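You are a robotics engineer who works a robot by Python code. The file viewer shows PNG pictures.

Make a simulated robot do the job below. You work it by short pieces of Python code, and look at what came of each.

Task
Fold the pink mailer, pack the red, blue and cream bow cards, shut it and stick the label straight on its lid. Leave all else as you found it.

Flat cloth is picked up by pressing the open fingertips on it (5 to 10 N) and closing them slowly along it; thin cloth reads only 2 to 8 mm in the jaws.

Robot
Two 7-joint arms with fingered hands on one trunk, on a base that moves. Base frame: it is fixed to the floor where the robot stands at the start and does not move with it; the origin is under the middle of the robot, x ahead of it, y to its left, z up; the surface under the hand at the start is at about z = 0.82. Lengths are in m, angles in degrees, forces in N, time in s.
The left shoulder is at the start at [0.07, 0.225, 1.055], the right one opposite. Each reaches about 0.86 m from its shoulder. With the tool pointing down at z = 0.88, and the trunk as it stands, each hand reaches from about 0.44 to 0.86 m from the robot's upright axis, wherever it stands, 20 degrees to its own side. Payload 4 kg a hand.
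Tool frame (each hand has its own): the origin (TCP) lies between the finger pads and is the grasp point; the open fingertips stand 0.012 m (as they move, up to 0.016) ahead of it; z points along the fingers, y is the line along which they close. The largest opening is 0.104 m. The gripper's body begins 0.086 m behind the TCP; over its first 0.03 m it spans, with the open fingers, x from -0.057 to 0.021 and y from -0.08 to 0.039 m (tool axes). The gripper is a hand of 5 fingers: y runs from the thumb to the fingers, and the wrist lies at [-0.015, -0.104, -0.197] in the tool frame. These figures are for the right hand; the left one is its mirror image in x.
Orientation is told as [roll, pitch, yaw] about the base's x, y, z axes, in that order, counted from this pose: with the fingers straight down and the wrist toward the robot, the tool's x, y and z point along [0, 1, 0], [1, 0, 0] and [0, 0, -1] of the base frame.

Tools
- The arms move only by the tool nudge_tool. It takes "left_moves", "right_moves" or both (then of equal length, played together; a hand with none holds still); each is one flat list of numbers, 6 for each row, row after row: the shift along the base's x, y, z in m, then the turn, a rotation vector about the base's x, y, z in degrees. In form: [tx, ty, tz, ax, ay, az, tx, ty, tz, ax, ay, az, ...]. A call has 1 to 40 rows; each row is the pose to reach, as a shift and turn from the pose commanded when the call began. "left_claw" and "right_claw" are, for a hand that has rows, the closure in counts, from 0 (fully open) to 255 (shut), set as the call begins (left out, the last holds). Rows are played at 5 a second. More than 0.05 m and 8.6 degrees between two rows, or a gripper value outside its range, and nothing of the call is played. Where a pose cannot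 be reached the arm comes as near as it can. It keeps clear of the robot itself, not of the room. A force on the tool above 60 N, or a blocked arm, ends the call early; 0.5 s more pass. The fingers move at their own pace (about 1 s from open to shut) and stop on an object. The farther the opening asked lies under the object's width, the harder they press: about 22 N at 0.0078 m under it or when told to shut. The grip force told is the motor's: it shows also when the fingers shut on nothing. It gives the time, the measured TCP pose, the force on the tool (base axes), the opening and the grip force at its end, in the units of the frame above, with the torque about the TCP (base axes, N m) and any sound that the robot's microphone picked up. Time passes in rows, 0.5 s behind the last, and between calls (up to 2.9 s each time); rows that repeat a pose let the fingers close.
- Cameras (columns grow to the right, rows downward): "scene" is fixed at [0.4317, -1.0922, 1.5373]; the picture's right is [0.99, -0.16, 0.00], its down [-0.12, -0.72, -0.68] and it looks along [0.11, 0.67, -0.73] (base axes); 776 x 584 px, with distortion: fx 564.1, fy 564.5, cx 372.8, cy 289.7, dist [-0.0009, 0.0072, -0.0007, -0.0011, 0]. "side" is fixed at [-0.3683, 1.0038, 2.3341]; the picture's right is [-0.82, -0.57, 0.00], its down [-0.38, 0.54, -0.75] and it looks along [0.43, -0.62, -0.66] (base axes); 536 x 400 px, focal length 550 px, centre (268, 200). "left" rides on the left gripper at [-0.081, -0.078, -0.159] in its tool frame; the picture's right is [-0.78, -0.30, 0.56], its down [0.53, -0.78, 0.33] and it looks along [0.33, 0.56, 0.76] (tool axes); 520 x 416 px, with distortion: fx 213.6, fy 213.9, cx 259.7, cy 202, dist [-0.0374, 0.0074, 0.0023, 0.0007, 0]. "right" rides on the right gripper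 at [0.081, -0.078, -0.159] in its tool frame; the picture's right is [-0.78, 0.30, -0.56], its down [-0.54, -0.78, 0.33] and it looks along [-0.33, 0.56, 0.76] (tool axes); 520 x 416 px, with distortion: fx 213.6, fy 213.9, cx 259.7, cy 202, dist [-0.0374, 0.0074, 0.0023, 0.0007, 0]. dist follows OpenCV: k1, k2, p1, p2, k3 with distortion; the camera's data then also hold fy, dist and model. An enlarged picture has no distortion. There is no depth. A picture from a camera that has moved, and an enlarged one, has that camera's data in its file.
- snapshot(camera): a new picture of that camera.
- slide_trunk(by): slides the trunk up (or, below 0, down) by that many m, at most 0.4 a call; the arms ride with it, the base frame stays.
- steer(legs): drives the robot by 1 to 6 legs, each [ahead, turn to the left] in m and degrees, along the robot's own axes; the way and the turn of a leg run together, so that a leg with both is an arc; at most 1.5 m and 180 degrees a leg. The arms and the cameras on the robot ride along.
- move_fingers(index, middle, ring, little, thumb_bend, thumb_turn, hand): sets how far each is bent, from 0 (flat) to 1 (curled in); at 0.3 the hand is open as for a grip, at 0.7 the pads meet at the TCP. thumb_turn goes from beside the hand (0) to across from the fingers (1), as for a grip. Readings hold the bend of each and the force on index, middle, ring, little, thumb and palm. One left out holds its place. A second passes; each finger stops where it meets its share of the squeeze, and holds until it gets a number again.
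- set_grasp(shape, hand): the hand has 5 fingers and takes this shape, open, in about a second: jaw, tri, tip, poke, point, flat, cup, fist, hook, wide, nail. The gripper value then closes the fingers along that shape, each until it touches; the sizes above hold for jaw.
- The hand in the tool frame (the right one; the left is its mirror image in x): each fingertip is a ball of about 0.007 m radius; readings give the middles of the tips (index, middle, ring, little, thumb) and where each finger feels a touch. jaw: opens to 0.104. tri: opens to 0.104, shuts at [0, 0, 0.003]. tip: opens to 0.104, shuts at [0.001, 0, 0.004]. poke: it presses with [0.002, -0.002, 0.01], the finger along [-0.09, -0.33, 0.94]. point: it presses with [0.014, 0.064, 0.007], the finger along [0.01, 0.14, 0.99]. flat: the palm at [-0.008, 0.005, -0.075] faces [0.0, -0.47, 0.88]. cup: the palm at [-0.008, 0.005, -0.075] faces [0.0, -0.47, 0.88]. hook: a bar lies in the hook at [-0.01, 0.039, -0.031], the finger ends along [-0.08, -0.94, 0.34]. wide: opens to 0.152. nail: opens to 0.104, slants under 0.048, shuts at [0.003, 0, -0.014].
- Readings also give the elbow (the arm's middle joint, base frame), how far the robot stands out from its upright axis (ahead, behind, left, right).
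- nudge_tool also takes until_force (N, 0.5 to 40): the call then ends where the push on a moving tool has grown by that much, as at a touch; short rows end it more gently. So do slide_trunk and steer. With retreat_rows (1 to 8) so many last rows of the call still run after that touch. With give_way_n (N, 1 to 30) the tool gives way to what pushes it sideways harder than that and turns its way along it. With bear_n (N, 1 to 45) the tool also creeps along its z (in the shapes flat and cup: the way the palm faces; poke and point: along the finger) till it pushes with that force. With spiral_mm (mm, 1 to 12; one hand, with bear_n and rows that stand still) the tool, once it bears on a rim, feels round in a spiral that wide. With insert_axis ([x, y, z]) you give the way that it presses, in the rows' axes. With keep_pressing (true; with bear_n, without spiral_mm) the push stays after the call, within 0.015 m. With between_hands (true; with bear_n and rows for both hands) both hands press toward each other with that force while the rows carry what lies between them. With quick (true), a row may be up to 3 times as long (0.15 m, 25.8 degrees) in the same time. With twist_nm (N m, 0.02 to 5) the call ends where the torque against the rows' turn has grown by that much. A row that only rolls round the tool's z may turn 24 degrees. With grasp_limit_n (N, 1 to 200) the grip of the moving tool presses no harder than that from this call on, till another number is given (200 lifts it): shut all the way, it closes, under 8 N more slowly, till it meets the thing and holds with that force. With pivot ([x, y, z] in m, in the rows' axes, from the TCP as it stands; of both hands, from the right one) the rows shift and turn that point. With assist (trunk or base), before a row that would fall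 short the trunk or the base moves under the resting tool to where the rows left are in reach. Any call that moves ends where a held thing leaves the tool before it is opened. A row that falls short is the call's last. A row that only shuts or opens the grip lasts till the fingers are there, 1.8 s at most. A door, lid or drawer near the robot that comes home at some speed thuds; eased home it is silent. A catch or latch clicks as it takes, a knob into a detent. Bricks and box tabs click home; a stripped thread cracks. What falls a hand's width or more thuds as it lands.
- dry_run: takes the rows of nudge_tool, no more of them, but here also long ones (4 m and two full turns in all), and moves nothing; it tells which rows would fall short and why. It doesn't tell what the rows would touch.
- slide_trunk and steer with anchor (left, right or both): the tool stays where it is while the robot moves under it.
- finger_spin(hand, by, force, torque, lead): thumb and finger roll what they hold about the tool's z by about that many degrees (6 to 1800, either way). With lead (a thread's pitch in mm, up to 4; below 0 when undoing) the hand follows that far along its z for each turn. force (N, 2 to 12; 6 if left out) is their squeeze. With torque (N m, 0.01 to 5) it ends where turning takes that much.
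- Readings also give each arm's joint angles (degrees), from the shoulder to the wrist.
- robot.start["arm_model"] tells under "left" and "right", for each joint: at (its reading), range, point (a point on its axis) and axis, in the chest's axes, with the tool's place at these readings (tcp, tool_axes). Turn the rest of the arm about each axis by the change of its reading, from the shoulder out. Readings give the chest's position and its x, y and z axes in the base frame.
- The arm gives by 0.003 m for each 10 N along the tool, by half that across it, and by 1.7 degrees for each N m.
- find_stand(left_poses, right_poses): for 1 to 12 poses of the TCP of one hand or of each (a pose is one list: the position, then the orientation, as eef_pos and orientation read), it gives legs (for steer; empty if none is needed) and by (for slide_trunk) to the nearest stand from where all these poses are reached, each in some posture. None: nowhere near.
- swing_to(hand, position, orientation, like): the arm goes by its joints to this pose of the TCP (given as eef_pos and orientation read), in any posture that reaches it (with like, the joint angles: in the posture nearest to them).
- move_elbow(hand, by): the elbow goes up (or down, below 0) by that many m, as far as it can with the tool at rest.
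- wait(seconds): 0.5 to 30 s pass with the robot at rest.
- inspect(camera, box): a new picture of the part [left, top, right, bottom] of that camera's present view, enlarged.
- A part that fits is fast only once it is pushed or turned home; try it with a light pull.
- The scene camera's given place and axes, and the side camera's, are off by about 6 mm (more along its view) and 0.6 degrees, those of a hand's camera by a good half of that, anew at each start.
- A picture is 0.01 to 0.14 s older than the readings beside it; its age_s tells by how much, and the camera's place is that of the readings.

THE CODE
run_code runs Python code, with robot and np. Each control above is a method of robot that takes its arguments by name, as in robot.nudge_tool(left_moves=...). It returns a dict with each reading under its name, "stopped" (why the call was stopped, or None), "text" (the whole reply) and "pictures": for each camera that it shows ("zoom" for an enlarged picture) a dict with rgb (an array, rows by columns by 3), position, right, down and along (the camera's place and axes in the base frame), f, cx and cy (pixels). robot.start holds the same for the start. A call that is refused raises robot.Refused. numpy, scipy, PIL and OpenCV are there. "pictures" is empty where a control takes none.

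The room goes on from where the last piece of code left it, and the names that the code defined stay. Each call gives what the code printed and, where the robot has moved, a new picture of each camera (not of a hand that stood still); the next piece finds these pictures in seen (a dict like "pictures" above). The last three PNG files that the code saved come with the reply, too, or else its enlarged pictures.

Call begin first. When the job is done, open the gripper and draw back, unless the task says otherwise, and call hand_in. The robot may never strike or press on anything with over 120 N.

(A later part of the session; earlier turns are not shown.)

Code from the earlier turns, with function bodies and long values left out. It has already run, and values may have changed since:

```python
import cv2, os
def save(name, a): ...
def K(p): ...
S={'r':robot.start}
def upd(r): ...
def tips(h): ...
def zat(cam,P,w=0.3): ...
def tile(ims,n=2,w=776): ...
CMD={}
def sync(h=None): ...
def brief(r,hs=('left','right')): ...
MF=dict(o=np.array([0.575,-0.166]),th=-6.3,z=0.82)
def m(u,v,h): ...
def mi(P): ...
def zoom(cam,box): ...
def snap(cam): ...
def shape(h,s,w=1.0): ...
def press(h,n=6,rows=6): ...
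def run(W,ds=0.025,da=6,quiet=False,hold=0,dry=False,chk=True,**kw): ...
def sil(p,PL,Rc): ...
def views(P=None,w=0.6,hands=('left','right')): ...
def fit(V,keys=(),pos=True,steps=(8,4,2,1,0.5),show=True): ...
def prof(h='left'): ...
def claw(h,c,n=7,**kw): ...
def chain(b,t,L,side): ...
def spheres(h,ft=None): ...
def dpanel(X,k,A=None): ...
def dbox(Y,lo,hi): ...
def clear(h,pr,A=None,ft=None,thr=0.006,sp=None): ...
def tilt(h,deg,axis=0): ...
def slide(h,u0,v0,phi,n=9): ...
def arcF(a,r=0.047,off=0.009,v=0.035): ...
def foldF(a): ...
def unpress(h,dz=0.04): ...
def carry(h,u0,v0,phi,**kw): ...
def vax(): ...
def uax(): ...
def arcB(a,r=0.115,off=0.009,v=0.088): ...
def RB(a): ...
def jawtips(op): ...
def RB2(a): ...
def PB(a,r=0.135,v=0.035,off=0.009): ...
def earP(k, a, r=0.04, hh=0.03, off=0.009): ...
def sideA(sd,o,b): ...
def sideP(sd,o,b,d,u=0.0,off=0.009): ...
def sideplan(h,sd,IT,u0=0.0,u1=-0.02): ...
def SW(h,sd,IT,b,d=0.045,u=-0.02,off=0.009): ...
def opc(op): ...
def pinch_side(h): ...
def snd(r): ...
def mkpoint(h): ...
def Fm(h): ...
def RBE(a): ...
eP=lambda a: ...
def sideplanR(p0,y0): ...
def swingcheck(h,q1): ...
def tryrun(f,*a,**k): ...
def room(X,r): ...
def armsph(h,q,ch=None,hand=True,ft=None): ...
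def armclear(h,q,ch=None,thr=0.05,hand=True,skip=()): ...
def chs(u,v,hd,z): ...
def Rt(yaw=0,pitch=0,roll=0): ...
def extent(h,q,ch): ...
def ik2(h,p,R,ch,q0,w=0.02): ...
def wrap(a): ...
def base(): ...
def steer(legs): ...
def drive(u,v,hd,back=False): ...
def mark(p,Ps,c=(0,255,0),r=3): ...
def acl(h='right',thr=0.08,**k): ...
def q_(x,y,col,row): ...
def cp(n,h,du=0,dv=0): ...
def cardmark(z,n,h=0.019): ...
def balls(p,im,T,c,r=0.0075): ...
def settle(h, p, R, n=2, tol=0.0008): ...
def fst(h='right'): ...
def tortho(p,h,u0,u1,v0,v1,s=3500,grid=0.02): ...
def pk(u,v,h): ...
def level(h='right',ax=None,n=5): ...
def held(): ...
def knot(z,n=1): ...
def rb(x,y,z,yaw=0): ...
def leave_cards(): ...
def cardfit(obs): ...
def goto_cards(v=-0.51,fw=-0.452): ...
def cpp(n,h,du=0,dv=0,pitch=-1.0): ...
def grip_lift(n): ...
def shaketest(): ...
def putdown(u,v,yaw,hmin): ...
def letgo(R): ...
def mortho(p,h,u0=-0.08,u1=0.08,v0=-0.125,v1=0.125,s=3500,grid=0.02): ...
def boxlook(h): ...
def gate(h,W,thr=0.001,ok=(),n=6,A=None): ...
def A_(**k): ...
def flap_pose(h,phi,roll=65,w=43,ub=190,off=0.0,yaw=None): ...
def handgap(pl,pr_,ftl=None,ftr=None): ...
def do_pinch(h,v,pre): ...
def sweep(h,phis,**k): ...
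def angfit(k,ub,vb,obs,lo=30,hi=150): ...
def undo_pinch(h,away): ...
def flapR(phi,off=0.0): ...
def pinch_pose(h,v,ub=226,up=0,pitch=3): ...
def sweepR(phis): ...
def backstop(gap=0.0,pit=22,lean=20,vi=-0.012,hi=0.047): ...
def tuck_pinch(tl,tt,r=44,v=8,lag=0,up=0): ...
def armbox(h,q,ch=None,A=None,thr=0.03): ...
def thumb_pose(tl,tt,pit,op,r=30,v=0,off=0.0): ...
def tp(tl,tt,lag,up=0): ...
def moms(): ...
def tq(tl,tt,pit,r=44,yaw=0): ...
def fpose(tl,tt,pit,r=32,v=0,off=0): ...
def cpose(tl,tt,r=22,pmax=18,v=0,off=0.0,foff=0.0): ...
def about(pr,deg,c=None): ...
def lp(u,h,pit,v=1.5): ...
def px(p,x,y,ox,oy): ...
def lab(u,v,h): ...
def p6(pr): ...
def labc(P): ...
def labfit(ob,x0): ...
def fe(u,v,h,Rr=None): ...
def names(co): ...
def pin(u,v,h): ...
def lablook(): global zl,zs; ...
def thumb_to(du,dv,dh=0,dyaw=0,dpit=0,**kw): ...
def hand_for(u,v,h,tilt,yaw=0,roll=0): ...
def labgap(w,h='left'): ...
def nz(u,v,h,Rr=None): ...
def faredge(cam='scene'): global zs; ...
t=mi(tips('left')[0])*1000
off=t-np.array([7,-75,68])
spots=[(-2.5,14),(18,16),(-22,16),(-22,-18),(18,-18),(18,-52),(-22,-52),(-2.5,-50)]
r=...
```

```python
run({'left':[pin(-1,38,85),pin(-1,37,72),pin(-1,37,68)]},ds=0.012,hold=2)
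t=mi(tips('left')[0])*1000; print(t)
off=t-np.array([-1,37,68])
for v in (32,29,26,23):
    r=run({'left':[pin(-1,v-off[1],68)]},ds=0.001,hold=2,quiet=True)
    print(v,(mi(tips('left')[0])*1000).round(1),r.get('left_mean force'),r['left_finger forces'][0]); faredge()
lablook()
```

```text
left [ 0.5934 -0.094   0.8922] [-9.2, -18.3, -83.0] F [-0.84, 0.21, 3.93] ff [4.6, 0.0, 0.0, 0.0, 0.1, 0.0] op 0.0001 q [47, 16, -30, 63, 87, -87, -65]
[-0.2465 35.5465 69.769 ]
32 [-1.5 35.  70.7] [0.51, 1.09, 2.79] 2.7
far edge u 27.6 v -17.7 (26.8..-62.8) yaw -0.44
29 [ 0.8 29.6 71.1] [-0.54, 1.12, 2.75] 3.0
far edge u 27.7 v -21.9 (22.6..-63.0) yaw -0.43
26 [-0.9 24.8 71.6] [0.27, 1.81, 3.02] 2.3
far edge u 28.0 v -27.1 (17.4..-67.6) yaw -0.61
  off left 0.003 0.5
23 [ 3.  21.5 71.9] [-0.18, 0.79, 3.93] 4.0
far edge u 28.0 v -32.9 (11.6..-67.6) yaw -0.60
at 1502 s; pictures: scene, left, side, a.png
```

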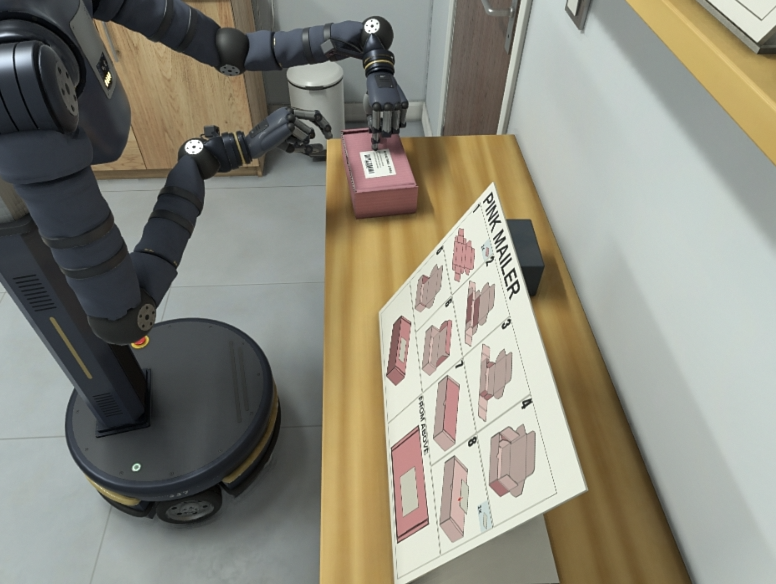

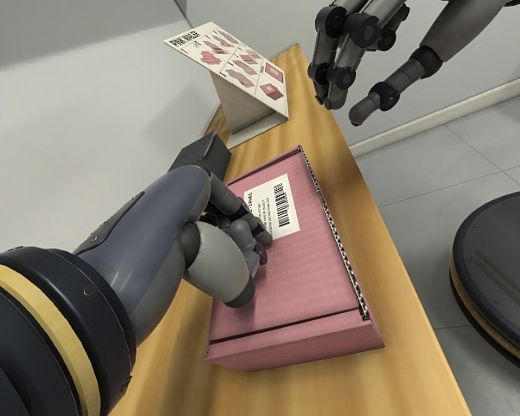

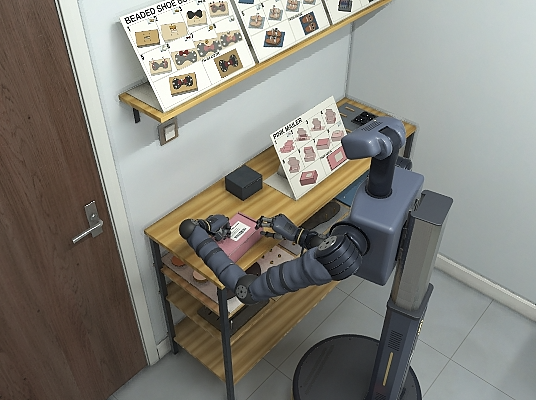

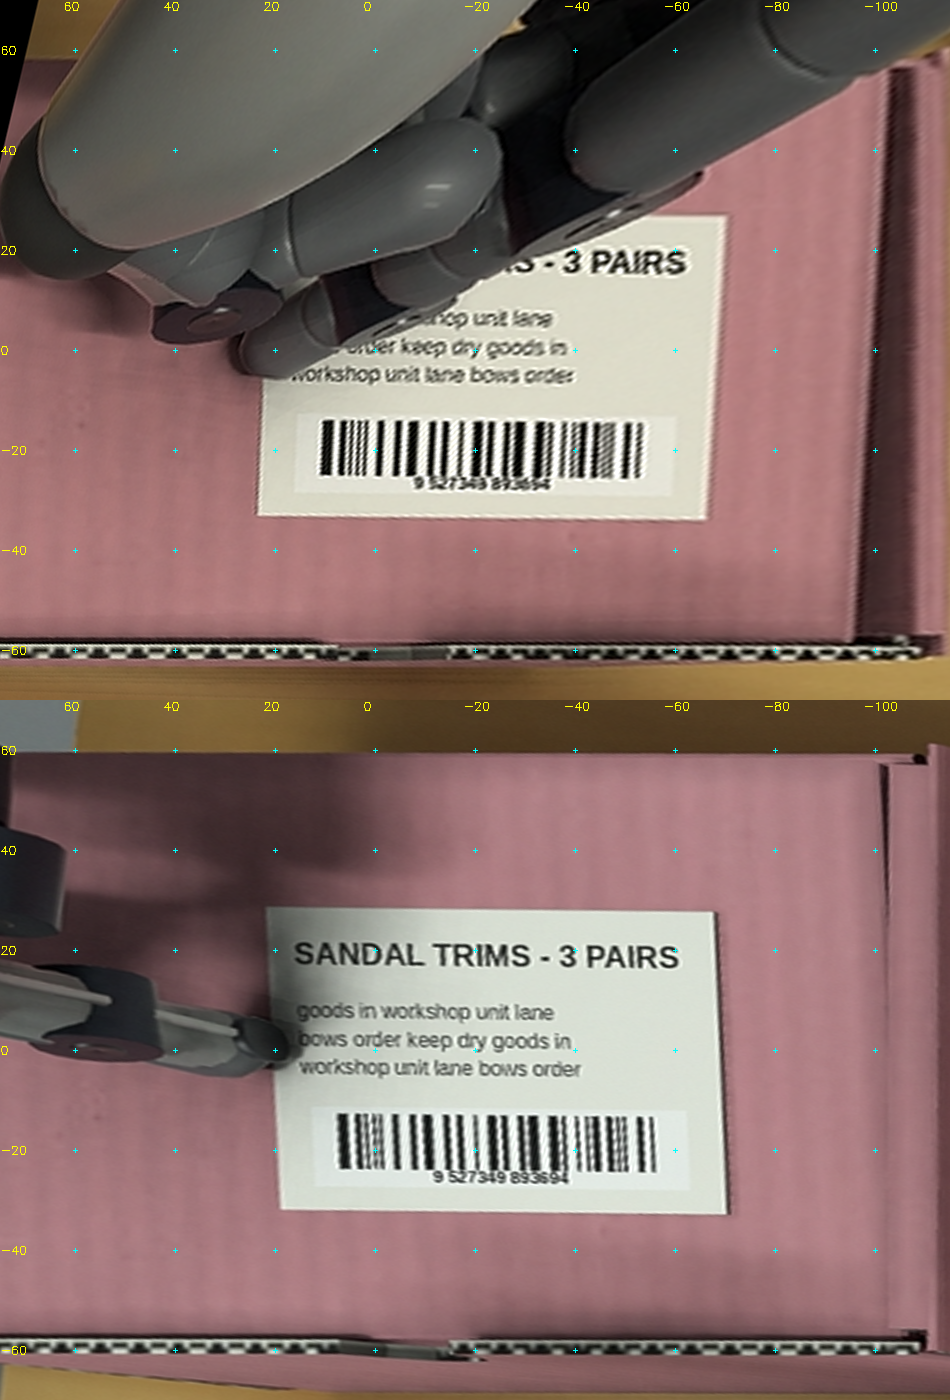

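```python
sync('left')
run({'left':[pin(1,24,90),pin(0,60,140),pin(-20,110,190)]},ds=0.015,hold=1)
MF['o']=np.array(MF['o'],float); print(MF)
zs=zat('scene',m(0,-0.005,0.04),0.30); zl=zat('left',m(0,-0.005,0.04),0.34); zr=zat('right',m(0,-0.005,0.04),0.36); zd=zat('side',m(0,-0.005,0.04),0.4)
save('a.png',zs['rgb']); save('b.png',tile([zl['rgb'],zr['rgb'],zd['rgb']]))
save('c.png',mortho(zs,0.064,u0=-0.075,u1=0.075,v0=-0.13,v1=0.12,s=4000))
```

```text
off left 0.0045 0.6
  left [ 0.5704 -0.0204  1.0113] [-9.4, -17.6, -82.6] F [0.1, 0.2, 0.0] ff [0.0, 0.0, 0.0, 0.0, 0.0, 0.1] op 0.0001 q [52, 26, -25, 76, 95, -97, -52]
{'o': array([ 0.5913, -0.1302]), 'th': 0.19999999999999651, 'z': 0.82}
at 1505 s; pictures: scene, left, side, a.png, b.png, c.png
```

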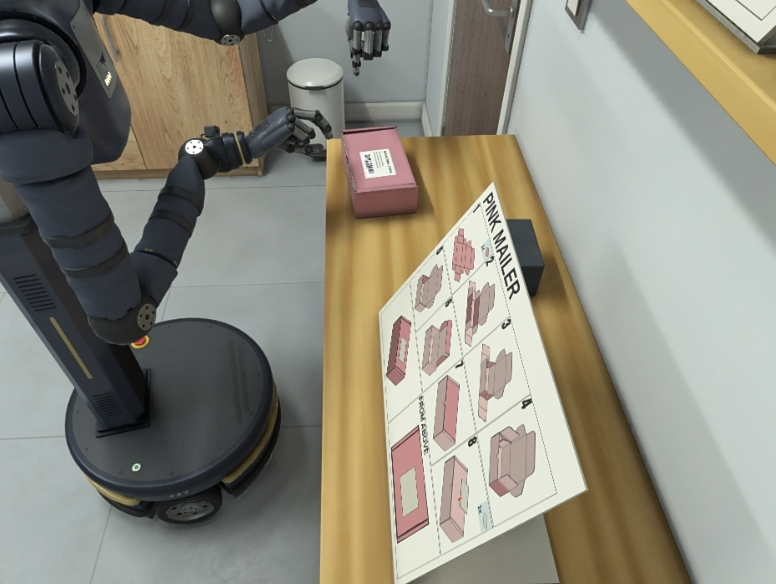

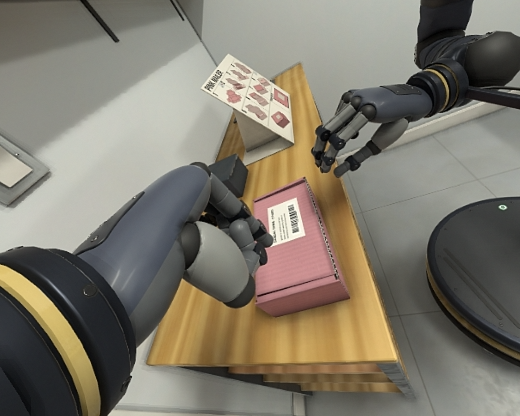

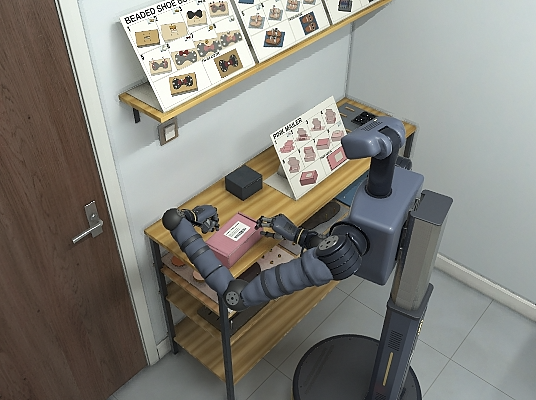

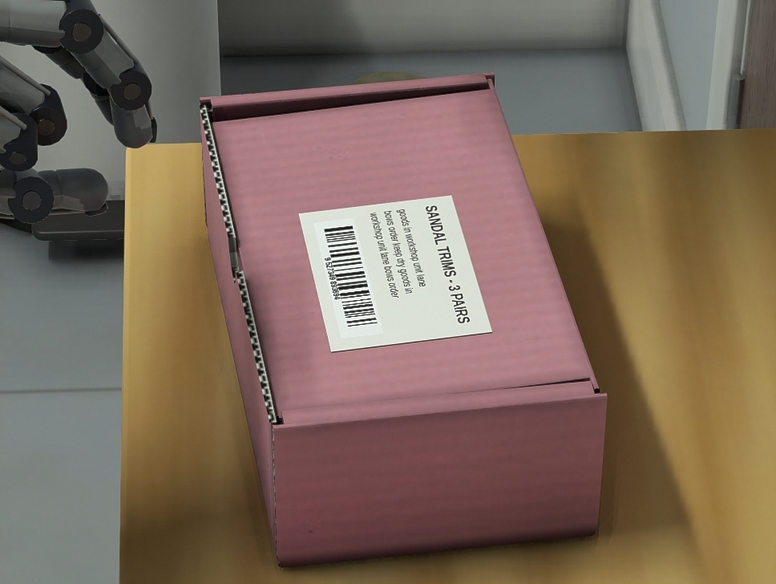

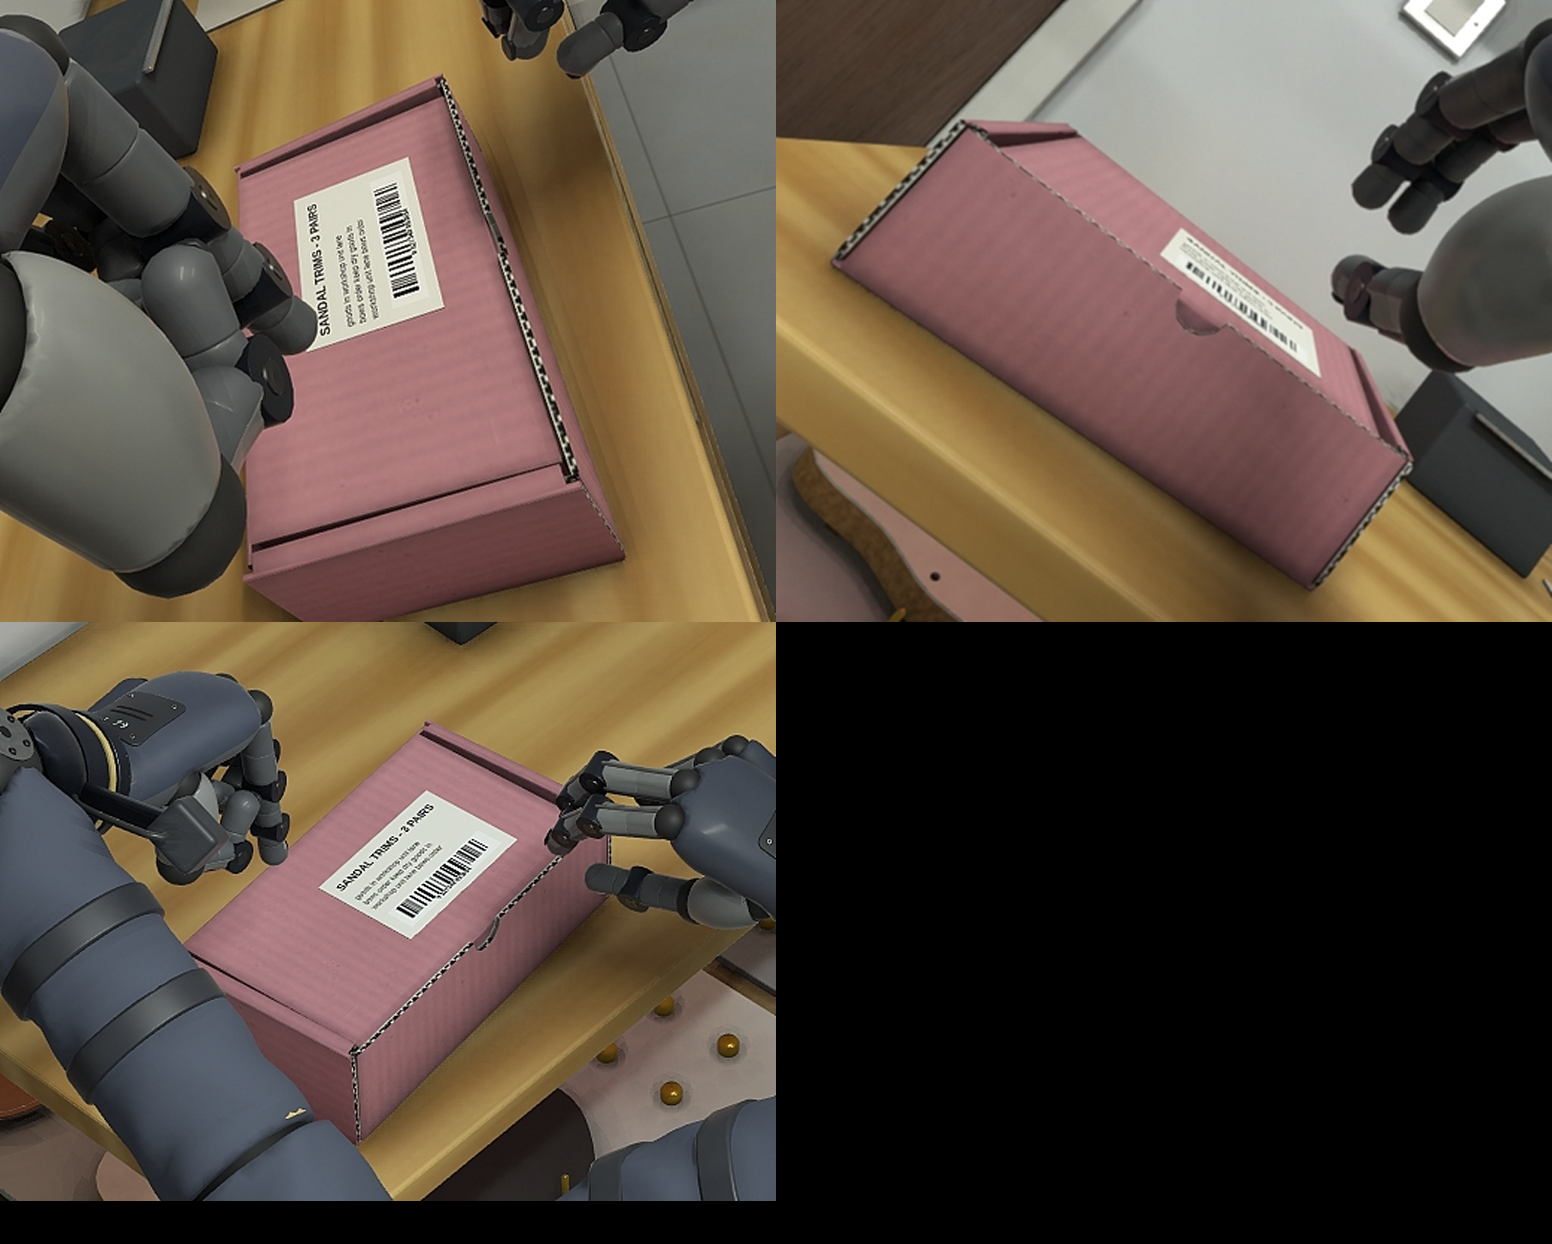

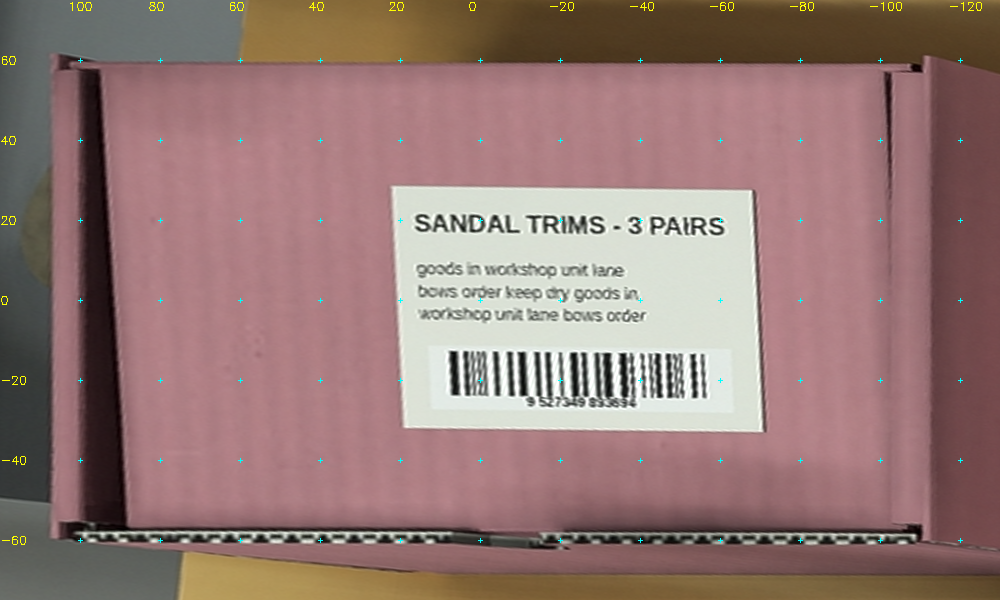

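```python
pl,Rl=CMD['left']; pr,Rr_=CMD['right']
W={'left':[(pl+np.array([-0.07,0.08,0.04]),Rl)],'right':[(pr+np.array([-0.02,-0.12,0.06]),Rr_)]}
print(handgap(W['left'][0],W['right'][0]))
ok=run(W,dry=True)
if ok:
    run(W,ds=0.02,hold=1)
    shape('left','jaw'); shape('right','jaw')
    brief(S['r'])
s0=robot.start['pictures']
a=snap('scene'); b=snap('side')
save('a.png',np.hstack([s0['scene']['rgb'],a['rgb']]))
save('b.png',cv2.resize(np.hstack([s0['side']['rgb'],b['rgb']]),None,fx=1.6,fy=1.6,interpolation=cv2.INTER_CUBIC))
```

```text
('mid0', 'ind1', 301)
dry: ok 6
  left [0.5014 0.0599 1.051 ] [-9.3, -17.6, -82.6] F [-0.1, -0.2, 0.4] ff [0.0, 0.0, 0.0, 0.0, 0.0, 0.0] op 0.0001 q [47, 41, -19, 88, 107, -101, -48]
  right [ 0.4597 -0.2773  1.0044] [-13.3, -57.5, 20.5] F [-0.2, -0.4, -0.4] ff [0.0, 0.0, 0.0, 0.0, 0.0, 0.0] op 0.0162 q [-6, 34, -49, 143, -65, -58, 62]
  left [0.5019 0.0605 1.0519] [-9.4, -17.6, -82.6] F [0.08, 0.0, 0.11] ff [0.0, 0.0, 0.1, 0.0, 0.0, 0.0] op 0.0967 q [47, 41, -19, 88, 107, -101, -48]
  right [ 0.4609 -0.2765  1.0044] [-13.4, -57.5, 20.5] F [0.27, 0.02, 0.07] ff [0.0, 0.1, 0.0, 0.0, 0.1, 0.0] op 0.098 q [-6, 34, -49, 143, -65, -58, 61]
at 1511 s; pictures: scene, right, left, side, a.png, b.png
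```

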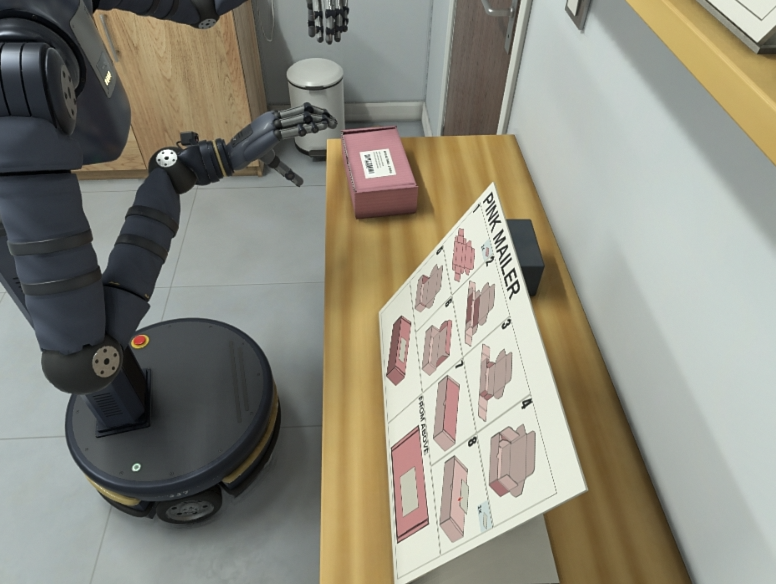

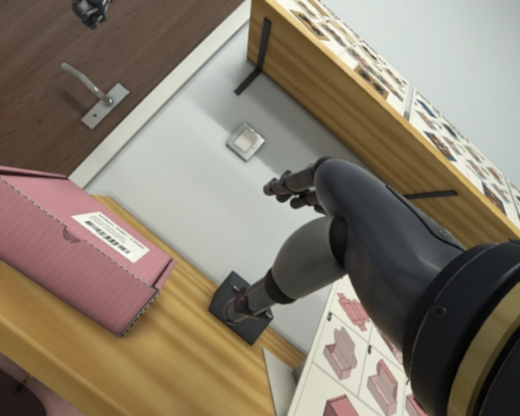

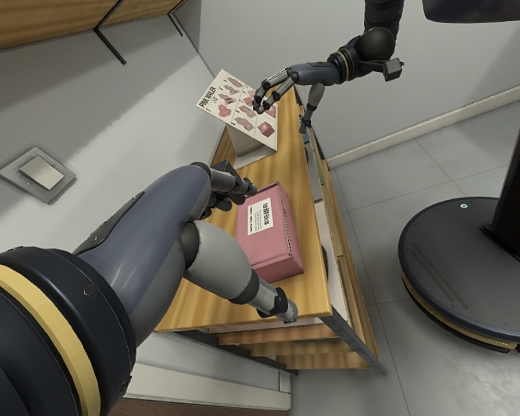

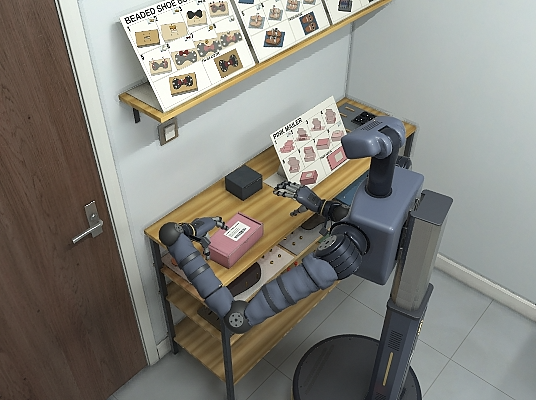

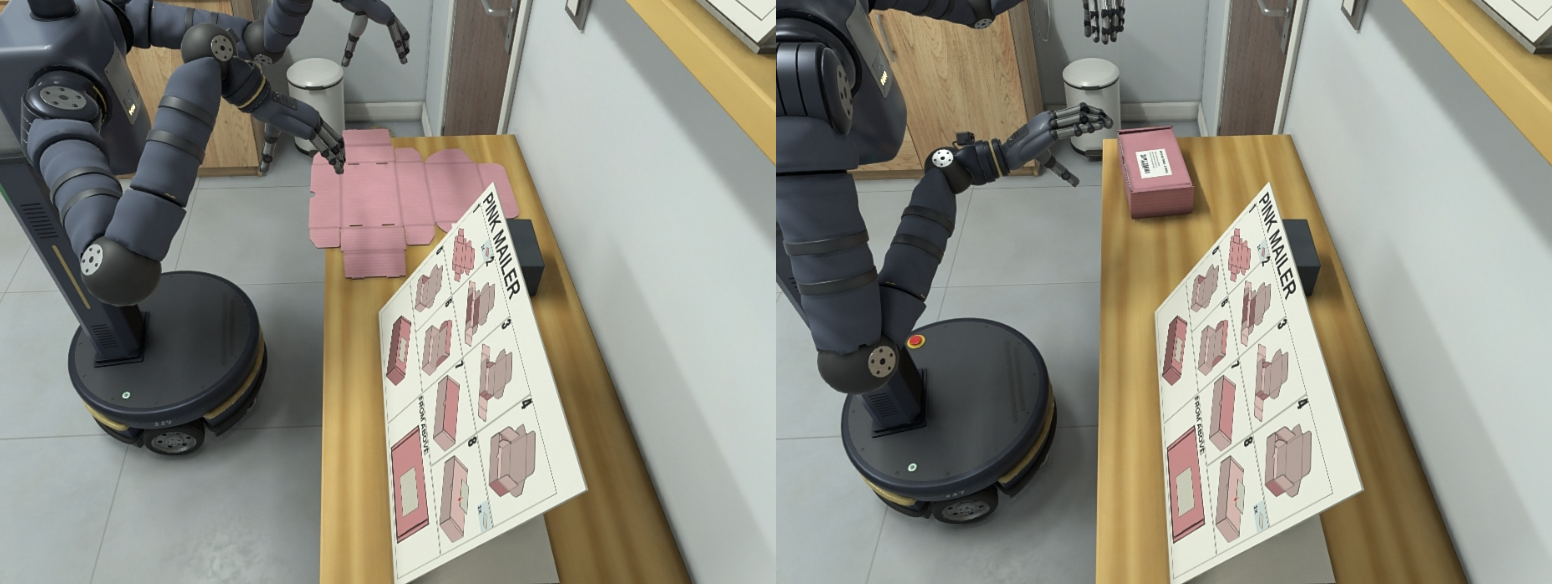

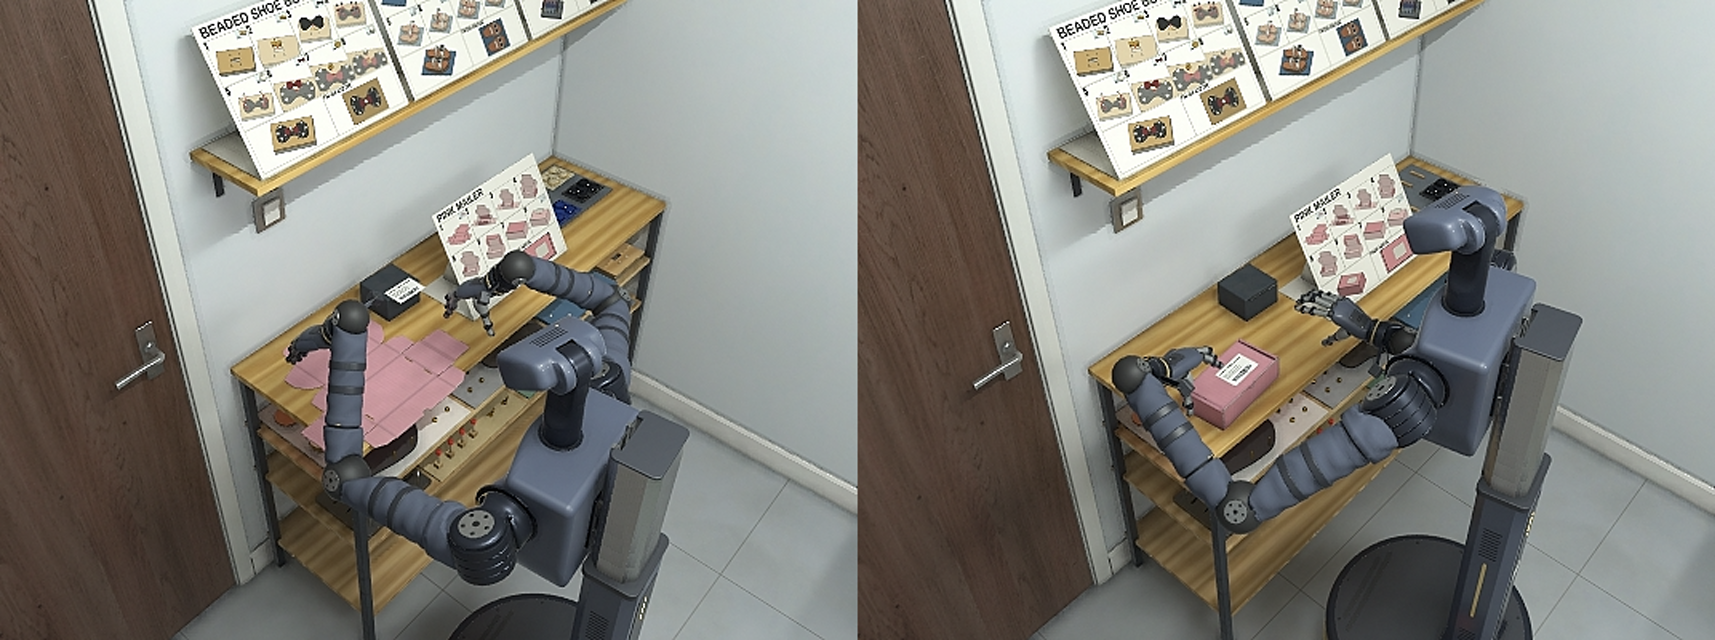

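```python
r=upd(robot.steer(legs=[[-0.10,0]])); sync('left'); sync('right'); brief(r)
r=upd(robot.wait(seconds=10)); brief(r,[])
zs=zat('scene',m(0,-0.005,0.04),0.30); zd=zat('side',m(0,-0.005,0.04),0.4)
zc=zoom('side',[320,90,410,158])
save('a.png',zs['rgb']); save('b.png',tile([zd['rgb'],zc['rgb']]))
```

```text
left [0.4019 0.0516 1.052 ] [-9.8, -17.6, -82.4] F [-0.2, -0.2, -1.2] ff [0.1, 0.0, 0.0, 0.1, 0.0, 0.0] op 0.0967 q [47, 41, -19, 88, 107, -101, -48]
  right [ 0.3602 -0.2844  1.004 ] [-13.6, -57.4, 20.5] F [0.1, 0.4, -0.3] ff [0.0, 0.0, 0.1, 0.0, 0.0, 0.0] op 0.098 q [-6, 34, -49, 143, -65, -58, 61]
at 1526 s; pictures: scene, right, left, side, a.png, b.png
```

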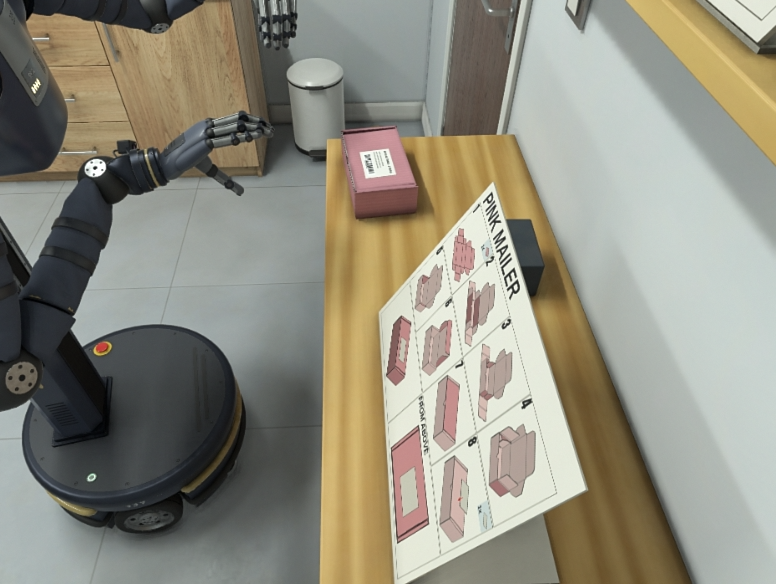

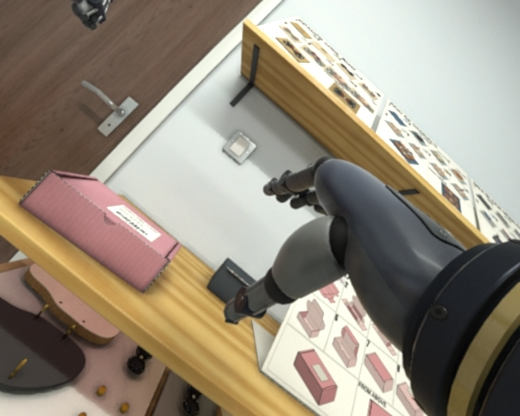

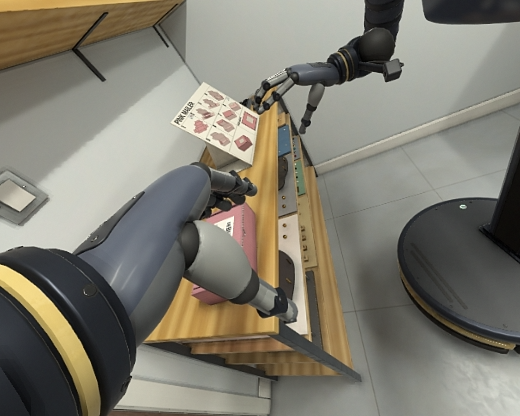

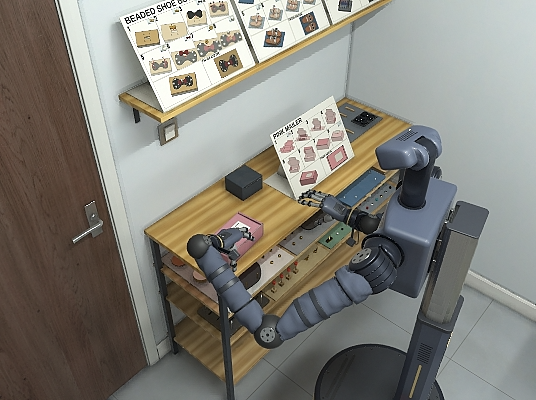

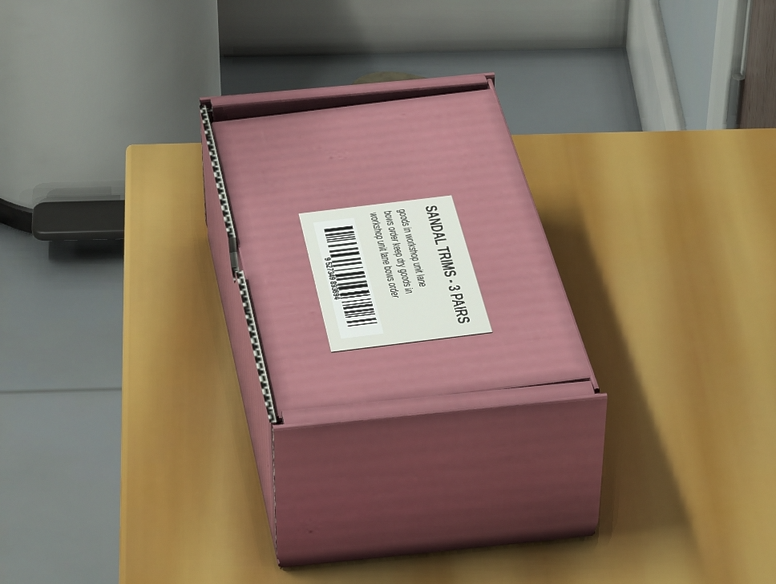

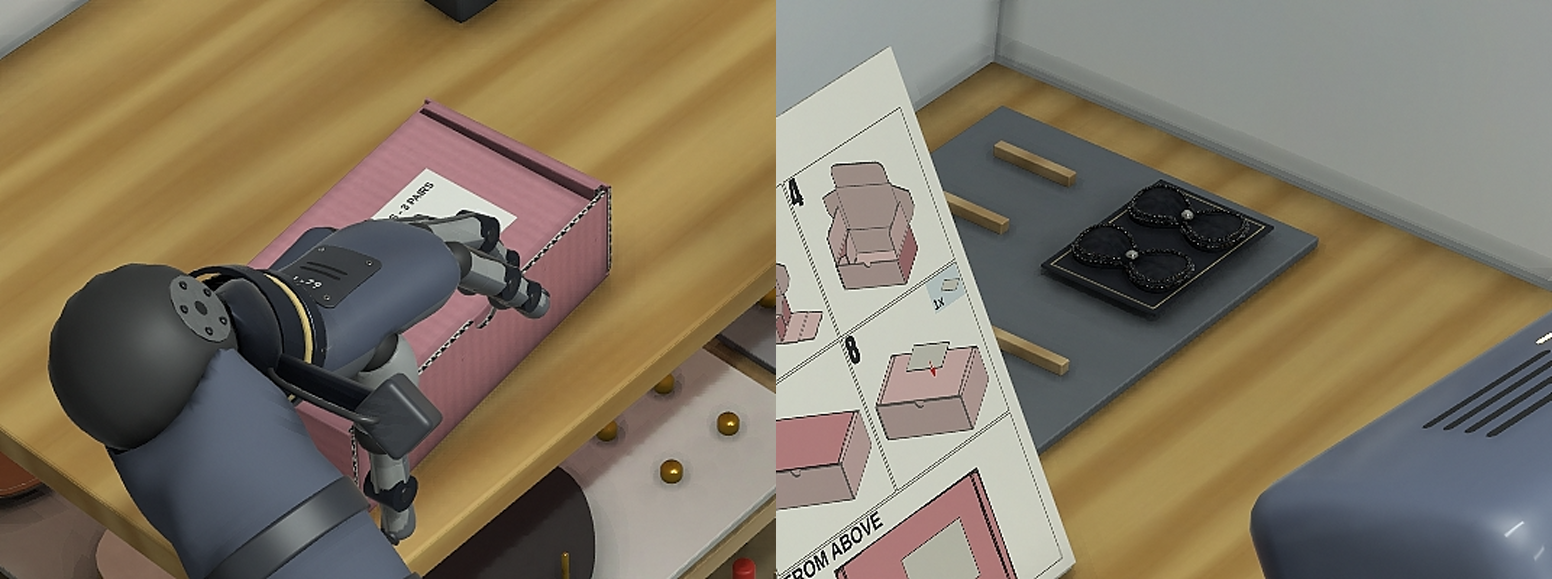

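Request:
hand_in()

```text
Handed in.
```

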